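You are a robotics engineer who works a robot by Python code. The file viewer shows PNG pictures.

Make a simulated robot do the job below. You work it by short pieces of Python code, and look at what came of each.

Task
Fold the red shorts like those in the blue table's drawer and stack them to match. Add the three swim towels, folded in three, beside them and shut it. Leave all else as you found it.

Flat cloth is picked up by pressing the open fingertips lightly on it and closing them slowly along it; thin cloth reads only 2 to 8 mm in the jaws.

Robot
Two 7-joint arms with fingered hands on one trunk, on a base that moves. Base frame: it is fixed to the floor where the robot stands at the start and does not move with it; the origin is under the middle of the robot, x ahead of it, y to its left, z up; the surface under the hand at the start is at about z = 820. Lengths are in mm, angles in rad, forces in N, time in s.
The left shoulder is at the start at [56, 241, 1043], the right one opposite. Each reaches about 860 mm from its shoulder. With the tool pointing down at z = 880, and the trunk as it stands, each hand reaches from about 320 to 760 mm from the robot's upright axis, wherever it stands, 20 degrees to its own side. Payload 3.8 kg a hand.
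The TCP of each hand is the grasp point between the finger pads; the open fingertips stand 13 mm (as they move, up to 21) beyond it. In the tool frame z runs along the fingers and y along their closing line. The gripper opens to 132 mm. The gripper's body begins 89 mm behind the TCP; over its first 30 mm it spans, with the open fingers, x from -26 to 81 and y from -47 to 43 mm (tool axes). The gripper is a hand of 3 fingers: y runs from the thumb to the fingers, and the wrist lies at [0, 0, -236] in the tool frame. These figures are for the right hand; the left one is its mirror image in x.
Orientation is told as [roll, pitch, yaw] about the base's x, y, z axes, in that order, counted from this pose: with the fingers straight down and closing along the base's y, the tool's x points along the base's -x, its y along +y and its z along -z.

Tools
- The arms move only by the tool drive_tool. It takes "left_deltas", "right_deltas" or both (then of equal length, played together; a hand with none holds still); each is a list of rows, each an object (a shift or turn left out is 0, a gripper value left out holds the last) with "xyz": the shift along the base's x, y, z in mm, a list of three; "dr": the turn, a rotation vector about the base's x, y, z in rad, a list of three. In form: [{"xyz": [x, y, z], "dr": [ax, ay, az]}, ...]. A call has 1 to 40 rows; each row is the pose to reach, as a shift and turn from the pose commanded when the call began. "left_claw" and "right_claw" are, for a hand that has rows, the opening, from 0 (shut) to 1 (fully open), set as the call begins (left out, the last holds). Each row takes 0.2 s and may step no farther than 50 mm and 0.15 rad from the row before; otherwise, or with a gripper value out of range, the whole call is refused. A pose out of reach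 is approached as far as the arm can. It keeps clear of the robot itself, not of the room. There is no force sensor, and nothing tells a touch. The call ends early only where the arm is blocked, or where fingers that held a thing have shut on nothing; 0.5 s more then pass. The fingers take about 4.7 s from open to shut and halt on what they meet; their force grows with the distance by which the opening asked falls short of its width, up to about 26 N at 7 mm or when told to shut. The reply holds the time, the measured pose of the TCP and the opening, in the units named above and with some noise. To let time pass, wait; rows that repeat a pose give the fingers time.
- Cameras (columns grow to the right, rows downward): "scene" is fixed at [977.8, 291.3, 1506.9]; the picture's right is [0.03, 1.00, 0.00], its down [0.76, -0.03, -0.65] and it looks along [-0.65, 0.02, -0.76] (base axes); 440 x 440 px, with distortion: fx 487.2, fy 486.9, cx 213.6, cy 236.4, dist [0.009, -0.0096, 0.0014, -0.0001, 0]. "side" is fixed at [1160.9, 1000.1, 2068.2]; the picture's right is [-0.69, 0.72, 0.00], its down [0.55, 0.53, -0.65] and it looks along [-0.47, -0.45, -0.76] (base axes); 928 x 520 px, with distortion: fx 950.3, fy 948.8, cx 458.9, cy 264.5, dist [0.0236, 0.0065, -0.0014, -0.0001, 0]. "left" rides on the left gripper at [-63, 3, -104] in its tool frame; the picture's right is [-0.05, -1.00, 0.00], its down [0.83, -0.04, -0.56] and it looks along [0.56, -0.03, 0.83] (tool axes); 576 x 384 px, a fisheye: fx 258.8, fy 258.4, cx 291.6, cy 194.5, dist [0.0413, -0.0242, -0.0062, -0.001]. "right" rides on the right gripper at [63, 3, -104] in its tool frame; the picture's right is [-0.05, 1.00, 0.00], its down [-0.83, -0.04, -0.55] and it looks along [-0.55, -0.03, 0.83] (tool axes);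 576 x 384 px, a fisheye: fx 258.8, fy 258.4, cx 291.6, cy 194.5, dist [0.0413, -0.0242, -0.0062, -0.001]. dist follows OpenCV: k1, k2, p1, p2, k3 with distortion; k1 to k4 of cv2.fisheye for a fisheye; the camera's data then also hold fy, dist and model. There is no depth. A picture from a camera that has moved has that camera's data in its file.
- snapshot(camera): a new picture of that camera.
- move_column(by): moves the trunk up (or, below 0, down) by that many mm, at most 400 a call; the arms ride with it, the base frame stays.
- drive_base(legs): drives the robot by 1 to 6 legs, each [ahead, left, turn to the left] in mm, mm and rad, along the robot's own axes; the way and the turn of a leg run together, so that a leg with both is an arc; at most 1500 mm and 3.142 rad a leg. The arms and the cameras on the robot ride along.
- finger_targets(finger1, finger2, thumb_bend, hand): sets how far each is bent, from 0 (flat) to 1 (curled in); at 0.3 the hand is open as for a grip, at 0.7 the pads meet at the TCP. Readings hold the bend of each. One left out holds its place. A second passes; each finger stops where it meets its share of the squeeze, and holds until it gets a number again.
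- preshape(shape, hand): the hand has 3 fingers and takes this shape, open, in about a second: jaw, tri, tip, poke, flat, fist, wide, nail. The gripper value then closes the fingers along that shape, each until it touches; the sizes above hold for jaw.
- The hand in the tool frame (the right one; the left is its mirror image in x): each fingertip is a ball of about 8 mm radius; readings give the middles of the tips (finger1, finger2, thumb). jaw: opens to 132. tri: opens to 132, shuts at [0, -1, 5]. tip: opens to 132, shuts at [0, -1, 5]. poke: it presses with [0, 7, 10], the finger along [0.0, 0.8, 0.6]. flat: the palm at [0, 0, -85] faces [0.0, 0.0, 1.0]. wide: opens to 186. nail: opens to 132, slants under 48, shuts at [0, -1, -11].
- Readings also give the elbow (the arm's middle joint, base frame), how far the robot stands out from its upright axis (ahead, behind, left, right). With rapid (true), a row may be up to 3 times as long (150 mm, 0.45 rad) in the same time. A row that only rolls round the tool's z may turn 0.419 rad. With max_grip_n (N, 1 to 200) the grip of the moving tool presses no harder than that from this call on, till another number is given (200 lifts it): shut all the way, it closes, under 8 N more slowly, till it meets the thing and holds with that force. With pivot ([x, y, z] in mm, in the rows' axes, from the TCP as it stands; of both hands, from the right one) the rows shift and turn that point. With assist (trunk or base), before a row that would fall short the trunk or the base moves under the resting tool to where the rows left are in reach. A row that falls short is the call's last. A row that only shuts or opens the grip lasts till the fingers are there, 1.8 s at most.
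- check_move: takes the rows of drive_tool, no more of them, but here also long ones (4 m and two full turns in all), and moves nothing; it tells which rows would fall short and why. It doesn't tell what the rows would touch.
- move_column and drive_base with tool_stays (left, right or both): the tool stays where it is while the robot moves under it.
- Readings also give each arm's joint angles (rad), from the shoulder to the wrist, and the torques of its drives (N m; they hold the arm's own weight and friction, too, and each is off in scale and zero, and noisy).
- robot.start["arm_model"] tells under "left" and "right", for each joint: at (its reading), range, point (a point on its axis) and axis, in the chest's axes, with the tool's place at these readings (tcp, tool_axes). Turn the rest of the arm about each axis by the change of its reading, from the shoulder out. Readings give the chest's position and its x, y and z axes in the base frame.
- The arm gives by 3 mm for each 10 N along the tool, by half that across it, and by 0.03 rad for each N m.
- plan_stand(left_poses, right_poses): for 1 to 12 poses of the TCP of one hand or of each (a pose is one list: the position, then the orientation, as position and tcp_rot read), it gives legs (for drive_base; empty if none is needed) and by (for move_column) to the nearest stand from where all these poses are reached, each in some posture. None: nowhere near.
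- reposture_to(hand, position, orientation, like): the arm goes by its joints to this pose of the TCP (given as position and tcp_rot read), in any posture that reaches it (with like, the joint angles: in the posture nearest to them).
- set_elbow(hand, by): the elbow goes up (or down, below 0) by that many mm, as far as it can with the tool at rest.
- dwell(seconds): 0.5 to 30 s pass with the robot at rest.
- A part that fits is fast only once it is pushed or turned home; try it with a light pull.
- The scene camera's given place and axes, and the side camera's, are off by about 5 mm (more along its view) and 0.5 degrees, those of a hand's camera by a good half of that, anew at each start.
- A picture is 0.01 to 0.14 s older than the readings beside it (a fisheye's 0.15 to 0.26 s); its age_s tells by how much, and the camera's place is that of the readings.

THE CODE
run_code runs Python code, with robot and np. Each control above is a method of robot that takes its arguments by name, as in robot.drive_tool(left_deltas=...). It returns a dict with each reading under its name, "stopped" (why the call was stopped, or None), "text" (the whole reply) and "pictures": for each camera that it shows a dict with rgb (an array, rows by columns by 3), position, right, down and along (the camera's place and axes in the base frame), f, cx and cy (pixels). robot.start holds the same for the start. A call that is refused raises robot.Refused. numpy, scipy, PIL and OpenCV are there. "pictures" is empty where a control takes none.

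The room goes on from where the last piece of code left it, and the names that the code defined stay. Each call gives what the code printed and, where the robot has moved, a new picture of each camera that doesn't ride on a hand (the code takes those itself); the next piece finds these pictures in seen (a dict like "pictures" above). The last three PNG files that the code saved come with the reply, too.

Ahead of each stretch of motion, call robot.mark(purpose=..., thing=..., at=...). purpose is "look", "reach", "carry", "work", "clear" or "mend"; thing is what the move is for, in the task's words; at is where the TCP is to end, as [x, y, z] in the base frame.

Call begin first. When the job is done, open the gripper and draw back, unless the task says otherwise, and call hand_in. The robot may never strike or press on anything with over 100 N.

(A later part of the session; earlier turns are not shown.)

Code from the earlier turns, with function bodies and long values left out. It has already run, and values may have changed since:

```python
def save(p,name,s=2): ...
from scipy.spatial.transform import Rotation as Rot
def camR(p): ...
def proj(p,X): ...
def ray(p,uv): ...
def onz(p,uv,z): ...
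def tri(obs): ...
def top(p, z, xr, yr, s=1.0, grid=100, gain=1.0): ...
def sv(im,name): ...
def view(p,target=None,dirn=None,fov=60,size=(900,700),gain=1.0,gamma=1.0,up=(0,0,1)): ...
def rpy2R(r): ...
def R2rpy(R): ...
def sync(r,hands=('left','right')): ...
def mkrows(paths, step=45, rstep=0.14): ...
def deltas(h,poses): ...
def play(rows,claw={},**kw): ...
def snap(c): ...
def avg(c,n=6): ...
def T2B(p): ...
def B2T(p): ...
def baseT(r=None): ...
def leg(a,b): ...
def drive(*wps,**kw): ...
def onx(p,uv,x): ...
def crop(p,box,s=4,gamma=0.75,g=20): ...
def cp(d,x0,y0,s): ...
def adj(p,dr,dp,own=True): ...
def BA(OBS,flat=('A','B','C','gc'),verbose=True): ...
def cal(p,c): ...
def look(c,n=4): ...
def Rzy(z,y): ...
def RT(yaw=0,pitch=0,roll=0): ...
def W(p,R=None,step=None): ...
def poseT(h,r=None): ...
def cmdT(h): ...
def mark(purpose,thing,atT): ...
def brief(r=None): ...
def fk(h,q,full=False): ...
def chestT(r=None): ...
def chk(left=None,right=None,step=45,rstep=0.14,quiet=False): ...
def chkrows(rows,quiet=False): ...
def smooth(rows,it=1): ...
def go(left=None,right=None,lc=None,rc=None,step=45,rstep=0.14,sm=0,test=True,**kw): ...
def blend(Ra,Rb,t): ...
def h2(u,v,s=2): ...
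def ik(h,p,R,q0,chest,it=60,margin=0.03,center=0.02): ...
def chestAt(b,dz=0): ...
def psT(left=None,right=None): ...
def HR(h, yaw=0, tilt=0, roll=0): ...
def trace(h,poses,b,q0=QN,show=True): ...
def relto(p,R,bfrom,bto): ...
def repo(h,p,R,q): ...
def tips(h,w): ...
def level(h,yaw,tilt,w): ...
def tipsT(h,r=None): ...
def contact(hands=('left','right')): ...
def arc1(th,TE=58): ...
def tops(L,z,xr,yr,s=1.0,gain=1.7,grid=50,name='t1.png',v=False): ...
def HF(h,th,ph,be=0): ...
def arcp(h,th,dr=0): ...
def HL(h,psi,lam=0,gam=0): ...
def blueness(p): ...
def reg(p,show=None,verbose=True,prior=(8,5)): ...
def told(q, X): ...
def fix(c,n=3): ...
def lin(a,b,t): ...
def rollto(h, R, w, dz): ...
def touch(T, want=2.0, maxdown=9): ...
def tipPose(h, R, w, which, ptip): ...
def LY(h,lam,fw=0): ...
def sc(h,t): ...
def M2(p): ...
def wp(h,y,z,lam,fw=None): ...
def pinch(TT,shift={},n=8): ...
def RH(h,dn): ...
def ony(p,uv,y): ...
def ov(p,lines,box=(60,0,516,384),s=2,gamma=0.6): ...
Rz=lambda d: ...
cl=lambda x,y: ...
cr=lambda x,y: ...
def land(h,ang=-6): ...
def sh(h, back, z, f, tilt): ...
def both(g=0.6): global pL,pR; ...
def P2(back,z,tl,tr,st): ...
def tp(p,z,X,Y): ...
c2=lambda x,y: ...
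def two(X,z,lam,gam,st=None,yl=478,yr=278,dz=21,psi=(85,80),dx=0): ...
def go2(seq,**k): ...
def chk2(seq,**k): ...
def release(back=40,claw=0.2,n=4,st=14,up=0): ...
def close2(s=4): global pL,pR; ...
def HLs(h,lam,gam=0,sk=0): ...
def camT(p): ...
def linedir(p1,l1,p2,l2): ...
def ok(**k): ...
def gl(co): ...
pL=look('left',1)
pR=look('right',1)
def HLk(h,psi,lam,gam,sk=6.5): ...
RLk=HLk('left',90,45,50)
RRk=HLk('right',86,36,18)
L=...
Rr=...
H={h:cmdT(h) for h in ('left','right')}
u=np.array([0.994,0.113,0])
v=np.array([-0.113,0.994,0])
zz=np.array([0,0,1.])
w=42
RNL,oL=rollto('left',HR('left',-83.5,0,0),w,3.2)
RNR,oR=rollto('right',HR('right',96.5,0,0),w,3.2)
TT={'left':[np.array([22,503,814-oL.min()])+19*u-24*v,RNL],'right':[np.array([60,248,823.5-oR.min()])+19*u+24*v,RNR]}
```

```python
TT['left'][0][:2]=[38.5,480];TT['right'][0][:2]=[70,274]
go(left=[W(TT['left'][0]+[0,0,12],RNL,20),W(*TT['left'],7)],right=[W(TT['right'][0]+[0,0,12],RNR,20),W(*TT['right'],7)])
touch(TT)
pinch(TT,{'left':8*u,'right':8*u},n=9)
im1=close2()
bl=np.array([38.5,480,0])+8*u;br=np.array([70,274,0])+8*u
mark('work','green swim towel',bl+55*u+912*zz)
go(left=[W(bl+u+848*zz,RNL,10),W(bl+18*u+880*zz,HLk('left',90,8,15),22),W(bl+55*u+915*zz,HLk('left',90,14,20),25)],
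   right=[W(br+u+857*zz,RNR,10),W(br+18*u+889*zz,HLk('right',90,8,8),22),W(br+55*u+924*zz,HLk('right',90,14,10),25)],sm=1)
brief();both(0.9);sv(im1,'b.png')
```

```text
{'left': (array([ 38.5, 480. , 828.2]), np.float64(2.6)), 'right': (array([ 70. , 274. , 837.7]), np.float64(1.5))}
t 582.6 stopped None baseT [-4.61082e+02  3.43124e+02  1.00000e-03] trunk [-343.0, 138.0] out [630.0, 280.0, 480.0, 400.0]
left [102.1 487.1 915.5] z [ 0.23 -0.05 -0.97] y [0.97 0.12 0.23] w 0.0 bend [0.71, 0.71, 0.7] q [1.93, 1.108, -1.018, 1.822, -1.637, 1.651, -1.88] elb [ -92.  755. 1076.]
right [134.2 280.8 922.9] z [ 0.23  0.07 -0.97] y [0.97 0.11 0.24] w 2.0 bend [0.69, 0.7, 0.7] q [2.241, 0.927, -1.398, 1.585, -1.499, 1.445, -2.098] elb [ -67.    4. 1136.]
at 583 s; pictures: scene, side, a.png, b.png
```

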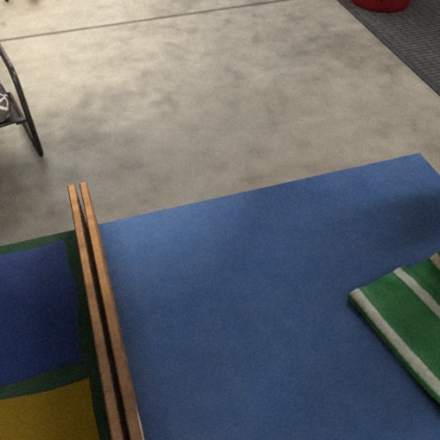

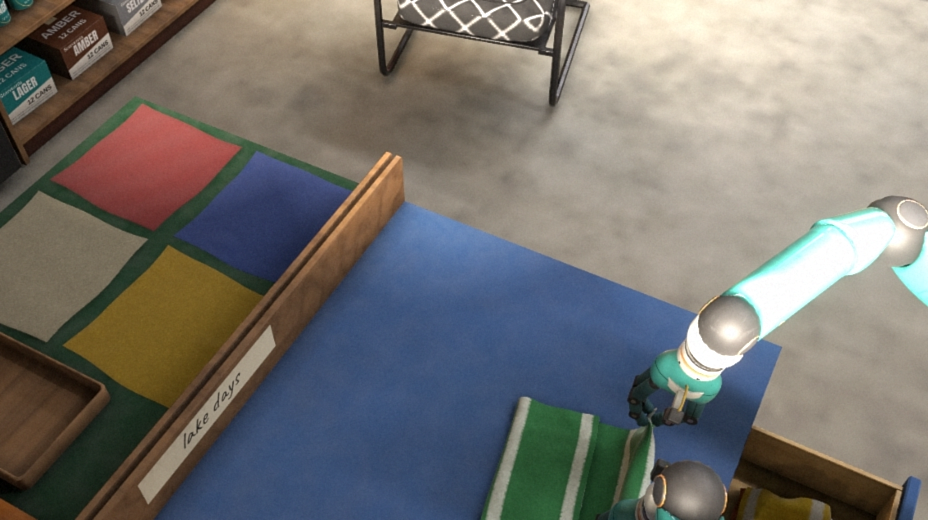

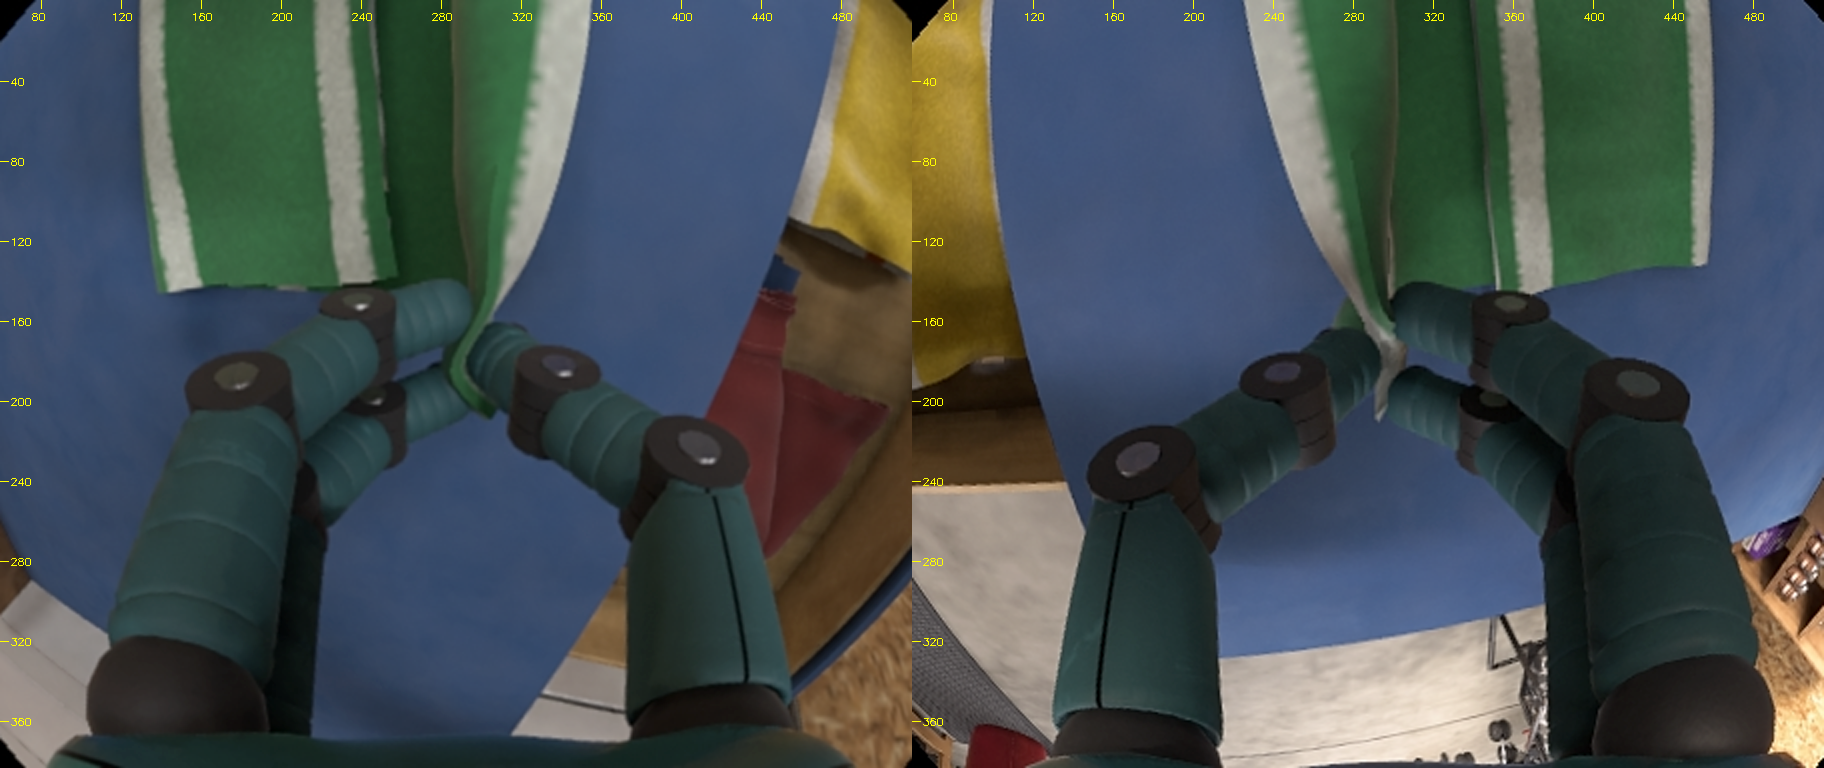

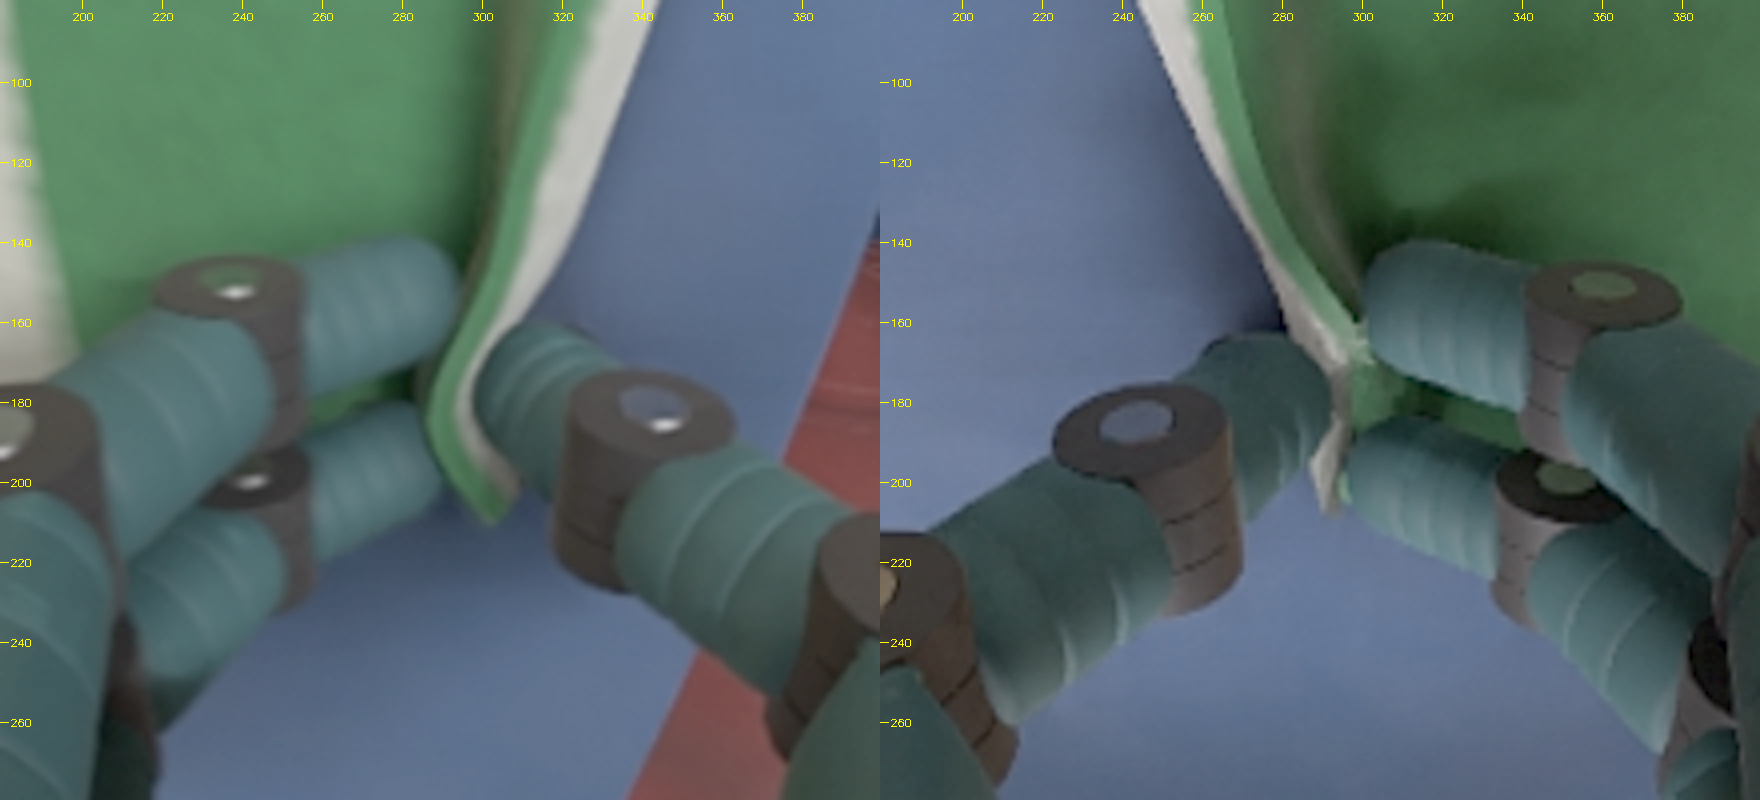

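```python
print('L apex',onz(pL,cl(163,292),828),onz(pL,cl(141,100),826),'L edge',onz(pL,cl(398,275),820))
print('R apex',onz(pR,cr(1708,264),837),onz(pR,cr(1714,100),835),'R edge',onz(pR,cr(1497,288),830))
ps=fix('side',3);pc=fix('scene',3)
print(onz(ps,[(521,397)],832),onz(pc,[(349,294)],832))
```

```text
L apex [[274.4032613  535.71287262 828.        ]] [[291.69498556 435.82240044 826.        ]] L edge [[146.36959471 503.07804551 820.        ]]
R apex [[336.05168583 287.262788   837.        ]] [[318.26789916 371.94849832 835.        ]] R edge [[212.50120382 267.45256227 830.        ]]
[[325.02278321 287.53102419 832.        ]] [[325.86922464 290.45153395 832.        ]]
at 583 s; pictures: none, as the robot has not moved
```

```python
def HLq(h,lam,gam): return Rz(10)@HL(h,90,lam,gam)
L=[W([145,494,922],HLq('left',17,25),26),W([188,500,897],HLq('left',19,25),26),W([215,503,868],HLq('left',19,25),20),W([225,504,850],HLq('left',19,25),10)]
Rr=[W([186,289,931],HLq('right',20,10),26),W([240,297,906],HLq('right',24,8),26),W([273,301,877],HLq('right',26,8),20),W([284,303,859],HLq('right',26,8),10)]
for a,b in zip(L,Rr): print(np.linalg.norm(a[0]-b[0]))
print(chk(left=L,right=Rr))
mark('work','green swim towel',[225,504,850])
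go(left=L,right=Rr,sm=1)
brief();both(0.9)
```

```text
209.25343485830751
209.74746720759236
210.35446275275459
209.67355579567015
12 rows: every row is in reach
True
t 585.6 stopped None baseT [-4.61082e+02  3.43124e+02  1.00000e-03] trunk [-343.0, 138.0] out [780.0, 280.0, 450.0, 340.0]
left [225.8 504.4 850.7] z [ 0.32 -0.09 -0.94] y [0.94 0.19 0.3 ] w 0.0 bend [0.71, 0.71, 0.7] q [1.861, 0.965, -1.093, 1.382, -1.799, 1.401, -2.135] elb [ -72.  722. 1041.]
right [285.7 302.1 858.1] z [ 0.42  0.13 -0.9 ] y [0.89 0.14 0.43] w 2.1 bend [0.69, 0.7, 0.7] q [2.103, 0.656, -1.417, 1.007, -1.681, 1.147, -2.456] elb [ -40.   77. 1076.]
at 586 s; pictures: scene, side, a.png
```

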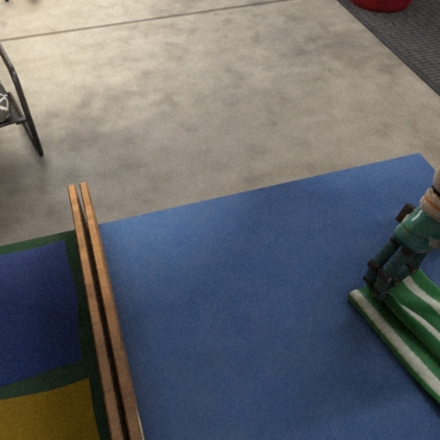

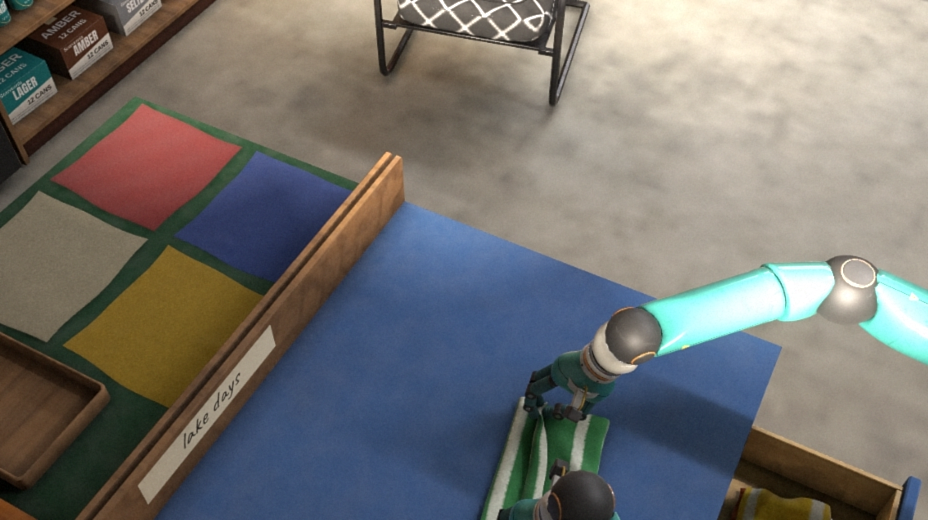

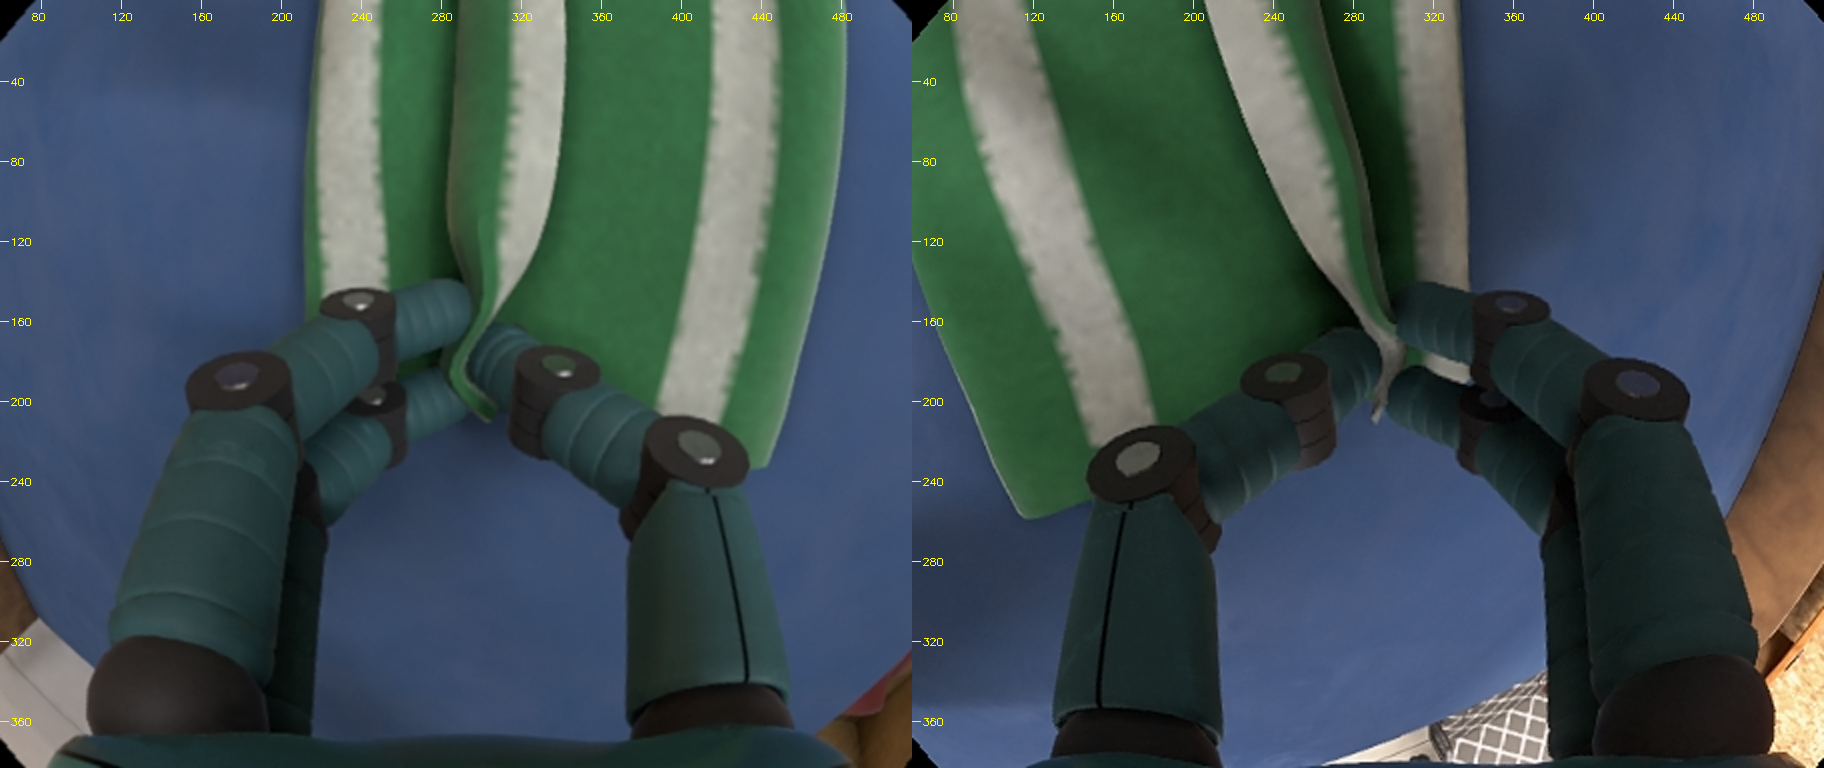

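```python
mark('clear','green swim towel',[208,510,918])
H={h:cmdT(h) for h in ('left','right')}
u=np.array([0.985,0.174,0]);v=np.array([-0.174,0.985,0])
play({h:[W(H[h][0]+1.2*(i+1)*u+0.7*(i+1)*zz,H[h][1]) for i in range(4)] for h in H},{h:0.17 for h in H})
L=[W(H['left'][0]+10*u+3*v+33*zz,H['left'][1],14),W([208,510,918],HR('left',-35,9,0),25)]
Rr=[W(H['right'][0]+10*u-3*v+33*zz,H['right'][1],14),W([268,294,927],HR('right',55,16,-10),25)]
print(chk(left=L,right=Rr))
go(left=L,right=Rr,lc=0.3,rc=0.3,sm=1)
brief();both(1.0)
sv(np.hstack([top(pL,828,(100,360),(380,560),3,grid=50,gain=1.3),top(pR,837,(100,360),(220,400),3,grid=50,gain=1.3)]),'t5.png')
```

```text
9 rows: every row is in reach
True
t 589.1 stopped None baseT [-4.61082e+02  3.43124e+02  1.00000e-03] trunk [-343.0, 138.0] out [780.0, 280.0, 430.0, 320.0]
left [209.3 510.  918.6] z [ 0.13 -0.09 -0.99] y [0.57 0.82 0.  ] w 39.4 bend [0.58, 0.58, 0.58] q [1.997, 0.904, -1.031, 1.159, -1.637, 1.677, -1.484] elb [ -60.  695. 1075.]
right [269.8 292.7 926. ] z [ 0.3   0.13 -0.95] y [ 0.81 -0.56  0.17] w 39.5 bend [0.58, 0.58, 0.58] q [2.206, 0.634, -1.344, 0.852, -1.539, 1.377, -1.843] elb [ -43.   92. 1109.]
at 589 s; pictures: scene, side, a.png, t5.png
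```

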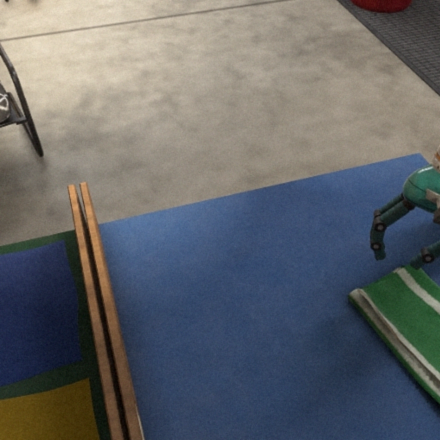

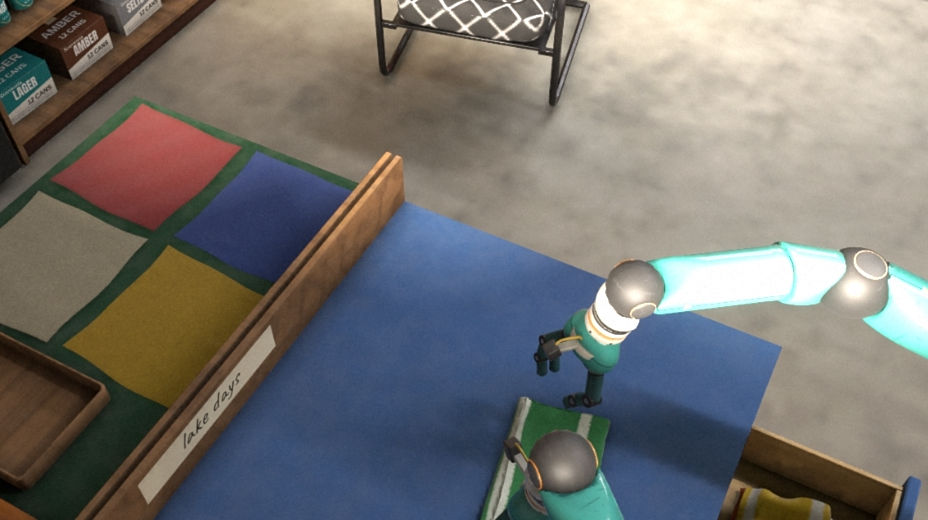

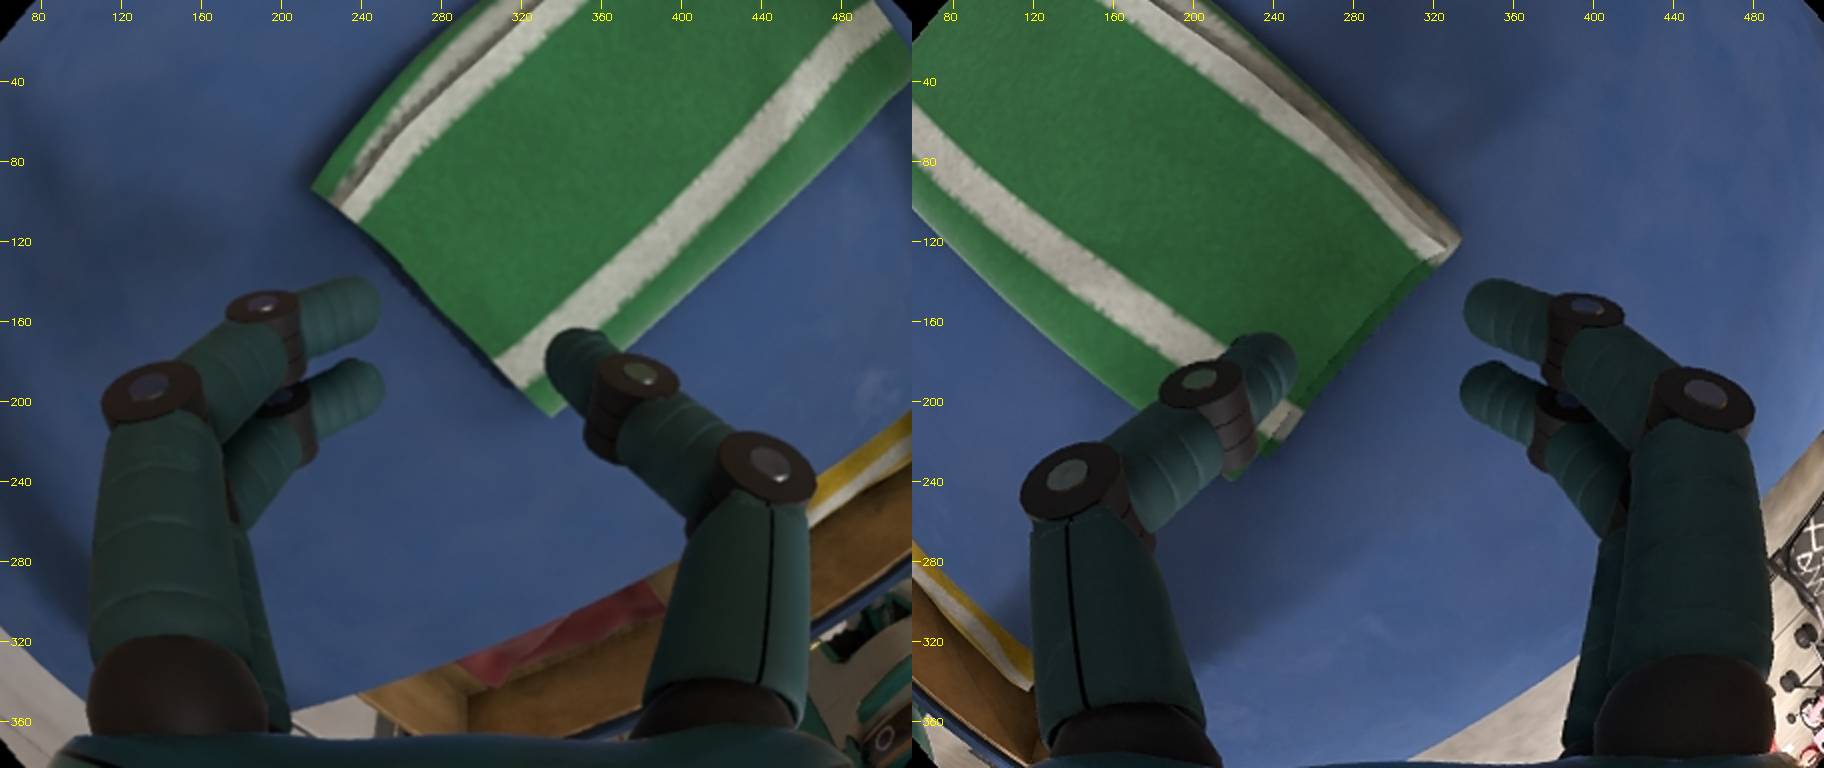

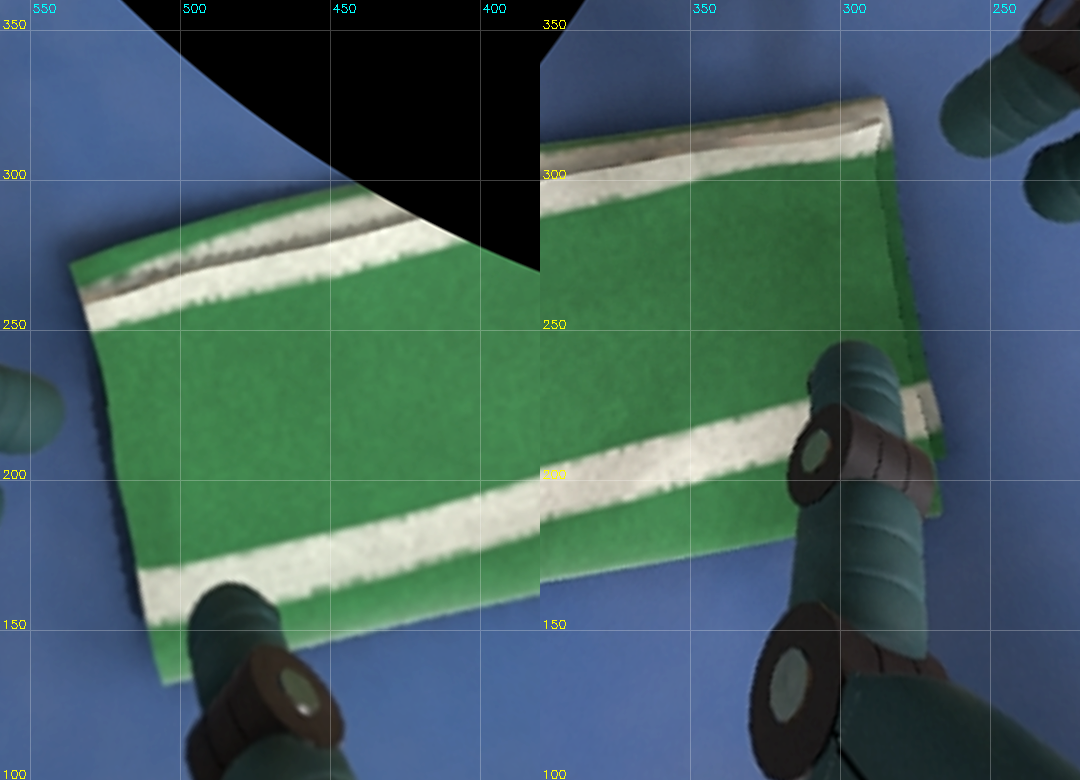

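```python
w=50
u=np.array([0.983,0.182,0]);v=np.array([-0.182,0.983,0])
RL,oL=rollto('left',HR('left',11.5,6,0),w,-8);RR,oR=rollto('right',HR('right',9.5,18,0),w,-8)
TT={'left':[np.array([205,504,815-oL.min()]),RL],'right':[np.array([252,292,823-oR.min()]),RR]}
for h in TT: print((TT[h][0]+tips(h,w)@TT[h][1].T).round(1))
L=[W(TT['left'][0]+3*v+36*zz,RL,25),W(TT['left'][0]+v+10*zz,RL,12)]
Rr=[W(TT['right'][0]-3*v+36*zz,RR,25),W(TT['right'][0]-v+10*zz,RR,12)]
print(chk(left=L+[W(*TT['left']),W(TT['left'][0]-17*v,RL)],right=Rr+[W(*TT['right']),W(TT['right'][0]+17*v,RR)]))
mark('reach','green swim towel',TT['left'][0])
go(left=L,right=Rr,lc=w/132,rc=w/132,sm=1)
brief();both(0.8)
```

```text
[[211.2 537.3 825.5]
 [187.8 532.6 823. ]
 [211.9 470.5 831. ]]
[[270.5 263.  838.4]
 [248.  259.2 831. ]
 [247.  325.8 839. ]]
11 rows: every row is in reach
True
t 591.4 stopped None baseT [-4.61082e+02  3.43124e+02  1.00000e-03] trunk [-343.0, 138.0] out [760.0, 280.0, 430.0, 340.0]
left [205.7 505.6 842.4] z [ 0.12 -0.07 -0.99] y [-0.19  0.98 -0.09] w 49.4 bend [0.55, 0.55, 0.55] q [1.873, 0.881, -1.052, 1.216, -1.703, 1.581, -0.642] elb [ -61.  698. 1036.]
right [254.  289.9 850.4] z [ 0.3   0.1  -0.95] y [ 0.18 -0.98 -0.05] w 49.7 bend [0.55, 0.55, 0.55] q [2.11, 0.682, -1.424, 1.042, -1.593, 1.258, -0.901] elb [ -42.   69. 1080.]
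at 591 s; pictures: scene, side, a.png
```

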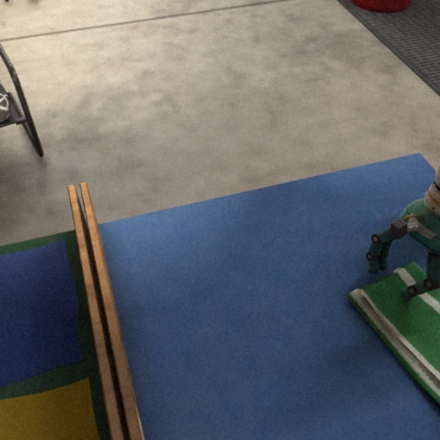

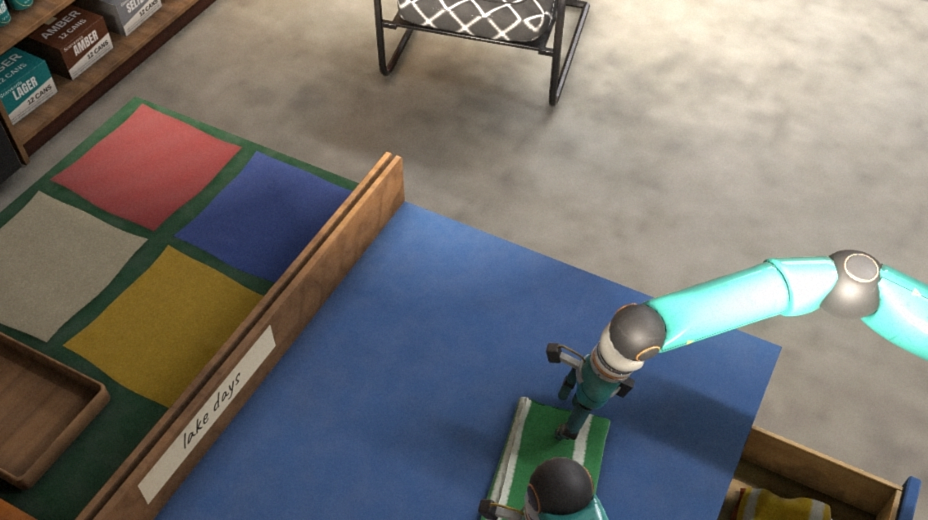

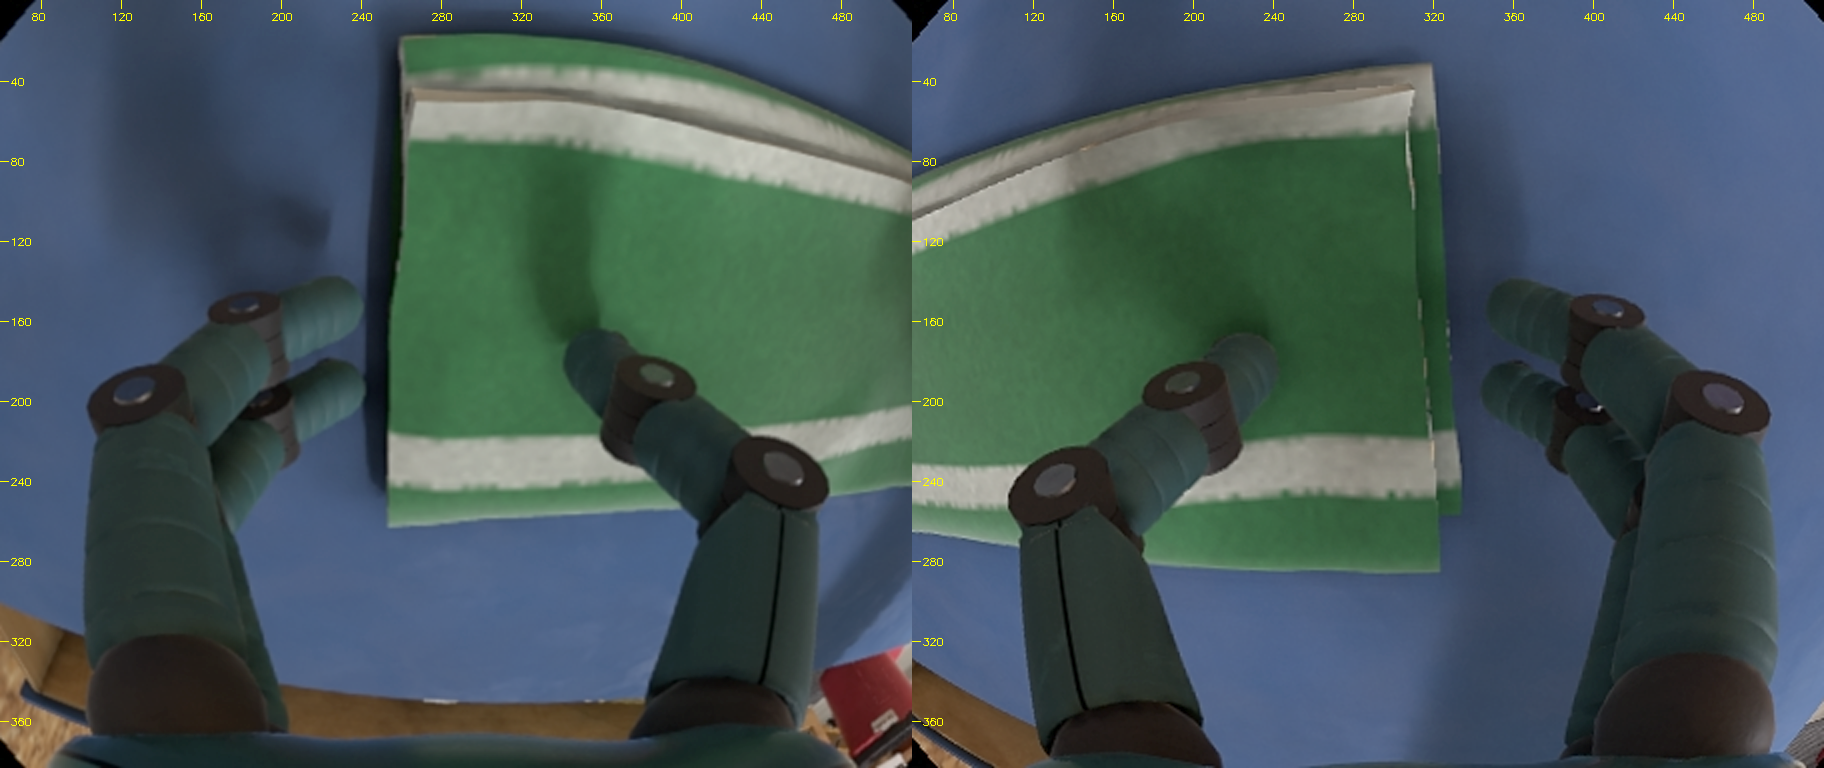

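```python
print(baseT()); print(poseT('left')); print(poseT('right')); print(TT)
both(1.0)
```

```text
[-4.61082298e+02  3.43123671e+02  7.96326795e-04]
(array([205.74288502, 505.55031572, 842.4       ]), array([[-0.97529689, -0.18537902,  0.12012745],
       [-0.19445164,  0.97850251, -0.0687124 ],
       [-0.10480717, -0.09037397, -0.99037771]]))
(array([253.97773382, 289.85238026, 850.4       ]), array([[ 0.93785585,  0.17790062,  0.29795599],
       [ 0.15443511, -0.98285482,  0.10072832],
       [ 0.31076711, -0.04845378, -0.94925025]]))
{'left': [array([205.        , 504.        , 831.99808818]), array([[-0.97455657, -0.18961943,  0.1195155 ],
       [-0.19827578,  0.97797814, -0.06515726],
       [-0.10452846, -0.08719646, -0.99069197]])], 'right': [array([252.        , 292.        , 841.07714797]), array([[ 0.93801335,  0.18104104,  0.29555896],
       [ 0.1569696 , -0.98217105,  0.1034436 ],
       [ 0.30901699, -0.05063771, -0.94970749]])]}
at 591 s; pictures: a.png
```

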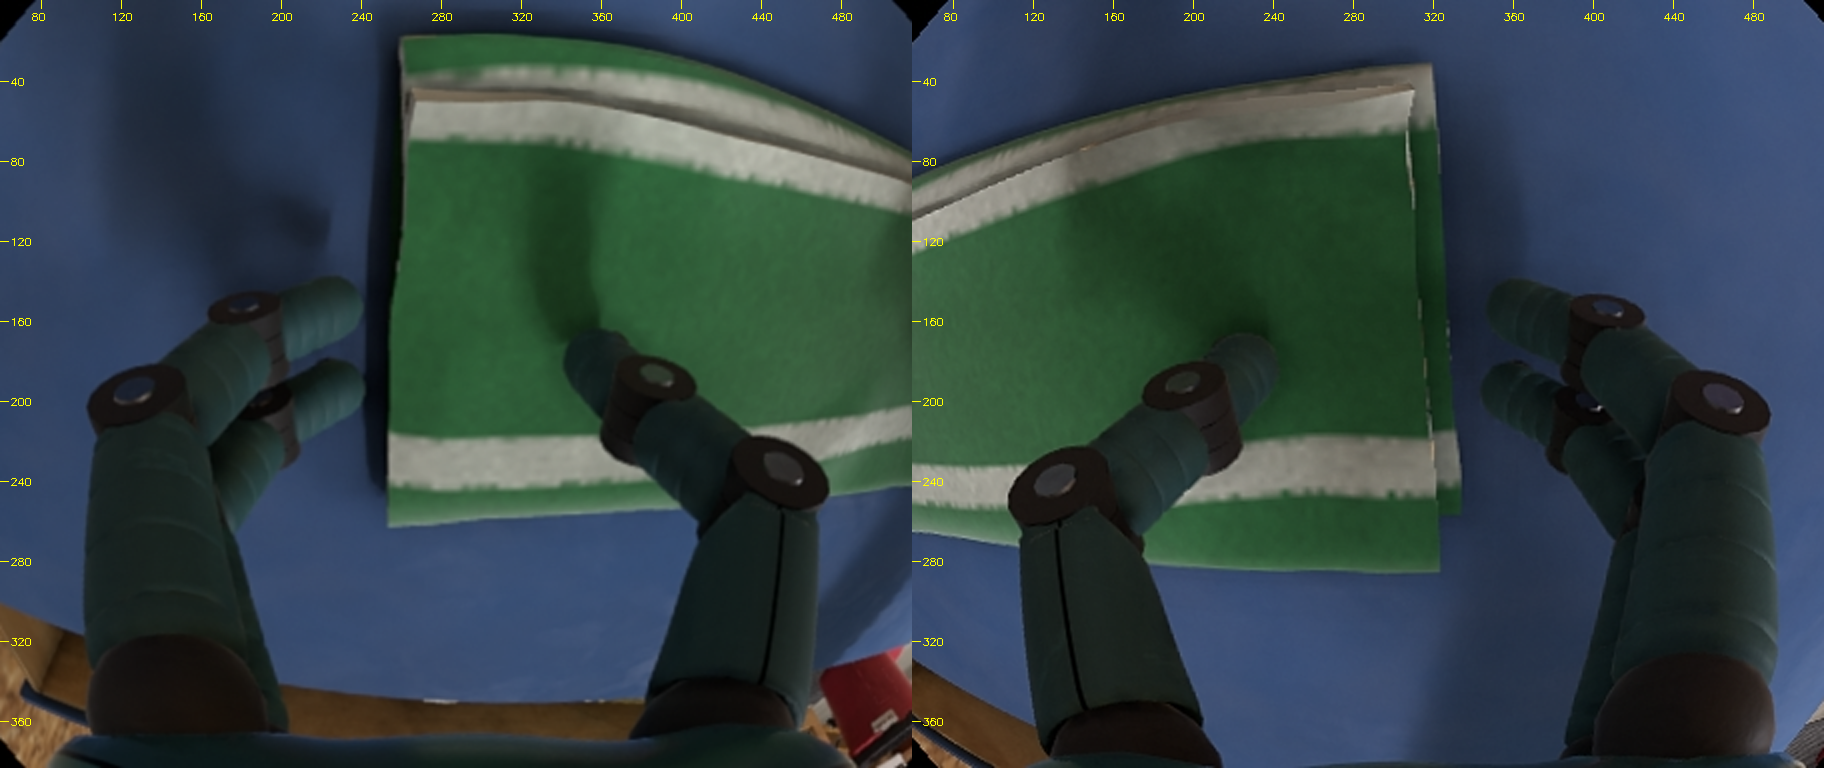

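```python
mark('reach','green swim towel',TT['left'][0])
go(left=[W(*TT['left'],6)],right=[W(*TT['right'],6)])
touch(TT)
pinch(TT,{'left':-17*v,'right':17*v},n=10)
brief(); contact(['left','right'])
both(1.0)
```

```text
{'left': (array([205., 504., 832.]), np.float64(1.3)), 'right': (array([252. , 292. , 841.1]), np.float64(1.9))}
t 594.8 stopped None baseT [-4.61082e+02  3.43124e+02  1.00000e-03] trunk [-343.0, 138.0] out [750.0, 280.0, 420.0, 330.0]
left [208.4 488.2 834.5] z [ 0.12 -0.07 -0.99] y [-0.19  0.98 -0.09] w 4.8 bend [0.7, 0.7, 0.63] q [1.876, 0.834, -1.065, 1.187, -1.721, 1.566, -0.628] elb [ -56.  685. 1032.]
right [251.2 307.2 844.4] z [ 0.3   0.1  -0.95] y [ 0.18 -0.98 -0.05] w 6.0 bend [0.69, 0.69, 0.65] q [2.108, 0.644, -1.426, 1.03, -1.607, 1.248, -0.873] elb [ -40.   81. 1076.]
left err [0.3 0.9 2.5] rot [-0.004 -0.004 -0.002] tipz [820.5 817.2 823.1] tips [[-12.4, 5.8, 6.9], [12.2, 7.3, 7.4], [0.5, -21.8, 5.4]] w 4.8 tau [15.72, 4.25, 5.29, 1.28, 0.18, -0.28, 0.01]
right err [ 2.3 -1.5  3.3] rot [ 0.002 -0.007 -0.003] tipz [833.4 825.3 832.6] tips [[11.5, 8.7, 6.5], [-11.8, 7.2, 7.4], [0.2, -18.7, 5.1]] w 6.0 tau [11.39, 2.47, 4.89, 0.54, 0.41, -0.24, -0.08]
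at 595 s; pictures: scene, side, a.png
```

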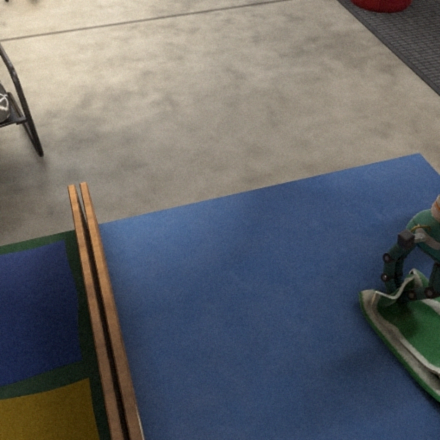

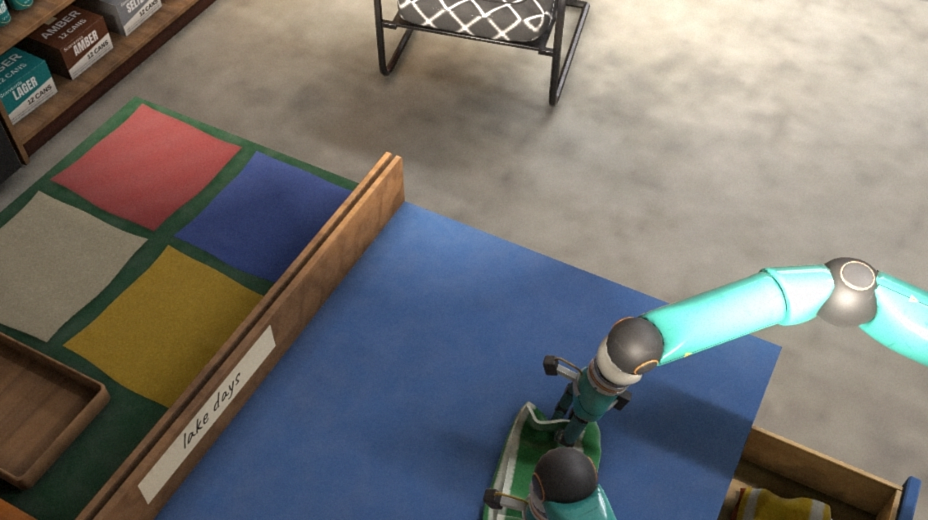

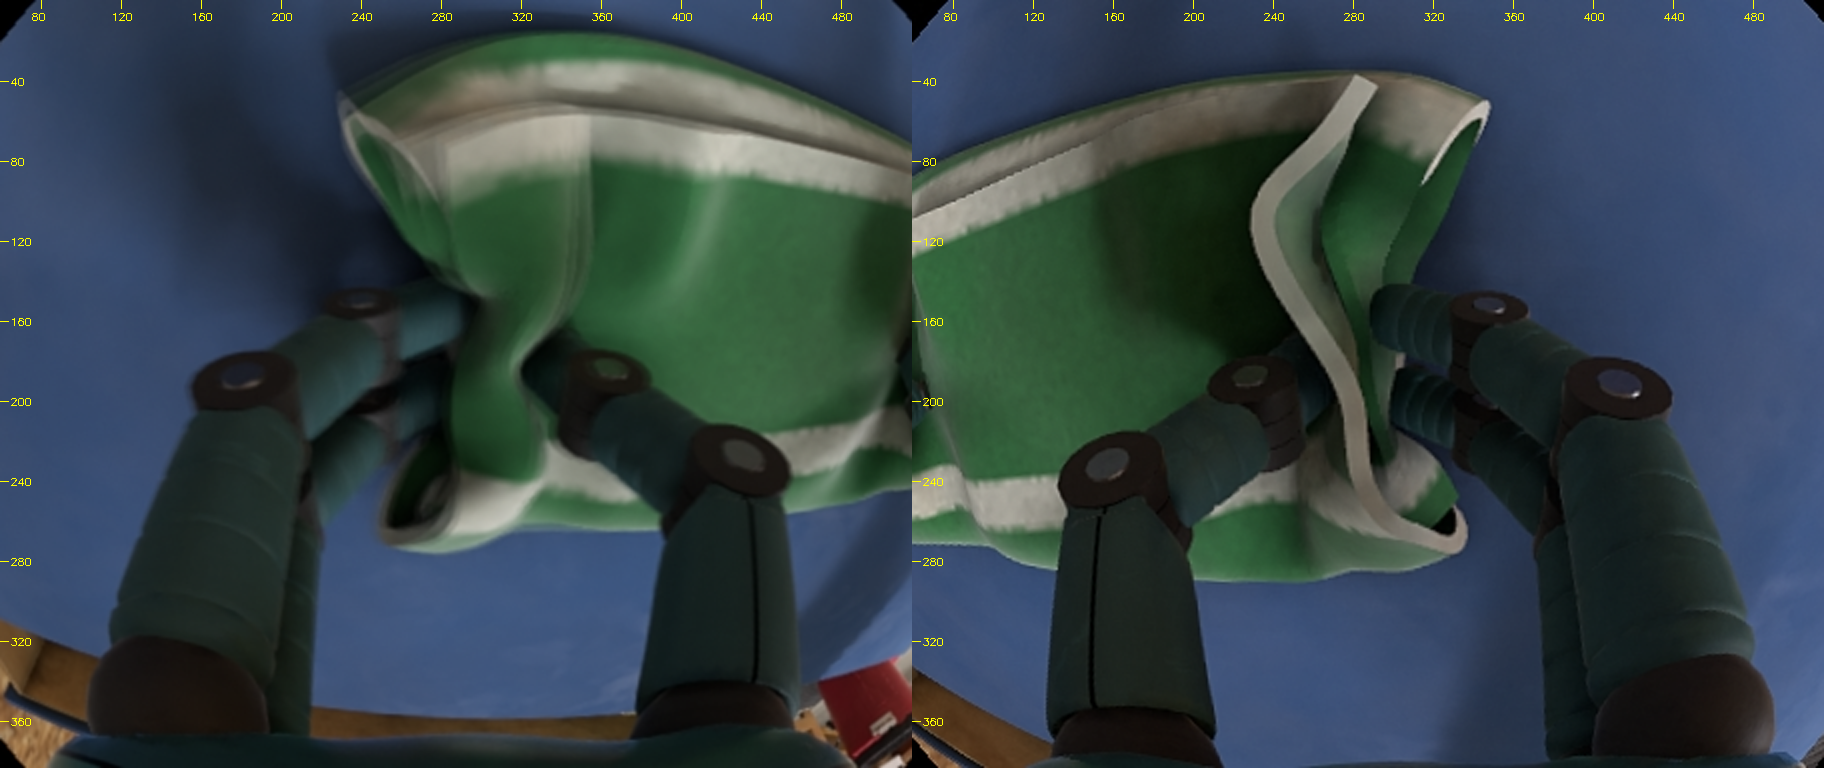

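```python
RL=TT['left'][1];RR=TT['right'][1]
RLg,_=rollto('left',HR('left',1,9),50,-8.0) if False else (None,None)
def eul(h,R):
    R0_=RT(0 if h=='left' else 180)
    return Rot.from_matrix(R@R0_.T).as_euler('yxz',degrees=True).round(1)
print(eul('left',RL),eul('right',RR))
RLe=Rz(-10.5)@RL@Rot.from_euler('y',0).as_matrix()
print(eul('left',RLe))
print(cmdT('left')[0],cmdT('right')[0])
```

```text
[-6. -5. 11.] [-18.    2.9  10.4]
[-6.  -5.   0.5]
[208.094      487.289      831.99808818] [248.906      308.711      841.07714797]
at 595 s; pictures: none, as the robot has not moved
```

```python
RLe=HR('left',0.7,9,-5);RRe=HR('right',0,10,2.9)
def at(c,ang,z,half=91):
    a=np.radians(ang);vv=np.array([-np.sin(a),np.cos(a),0])
    c=np.array([c[0],c[1],z],float)
    return c+half*vv,c-half*vv+[0,0,9]
c0=(cmdT('left')[0]+cmdT('right')[0])/2
d=cmdT('left')[0]-cmdT('right')[0];a0=np.degrees(np.arctan2(-d[0],d[1]));print(c0,a0,np.linalg.norm(d[:2]))
L1,R1=at(c0[:2],a0,862);L2,R2=at(c0[:2]+[-25,-8],a0-2,897);L3,R3=at((130,360),a0-7,912)
lp=[W(L1,RL,15),W(L2,blend(RL,RLe,.2),25),W(L3,blend(RL,RLe,.6),30)]
rp=[W(R1,RR,15),W(R2,blend(RR,RRe,.2),25),W(R3,blend(RR,RRe,.6),30)]
print(ok(left=lp,right=rp))
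mark('carry','green swim towel',(-95,409,755))
go(left=lp,right=rp)
brief();both(1.0)
```

```text
[228.5        398.         836.53761808] 12.873224332004538 183.18220827362035
True
t 597.5 stopped None baseT [-4.61082e+02  3.43124e+02  1.00000e-03] trunk [-343.0, 138.0] out [650.0, 280.0, 440.0, 410.0]
left [121.9 451.4 912.5] z [ 0.14 -0.08 -0.99] y [-0.09  0.99 -0.09] w 6.0 bend [0.72, 0.72, 0.64] q [1.948, 0.949, -0.993, 1.611, -1.621, 1.71, -0.391] elb [ -67.  712. 1064.]
right [141.1 268.4 920.1] z [ 0.23  0.07 -0.97] y [ 0.07 -1.   -0.05] w 6.7 bend [0.71, 0.7, 0.65] q [2.229, 0.949, -1.398, 1.569, -1.494, 1.44, -0.517] elb [ -69.   -2. 1132.]
at 598 s; pictures: scene, side, a.png
```

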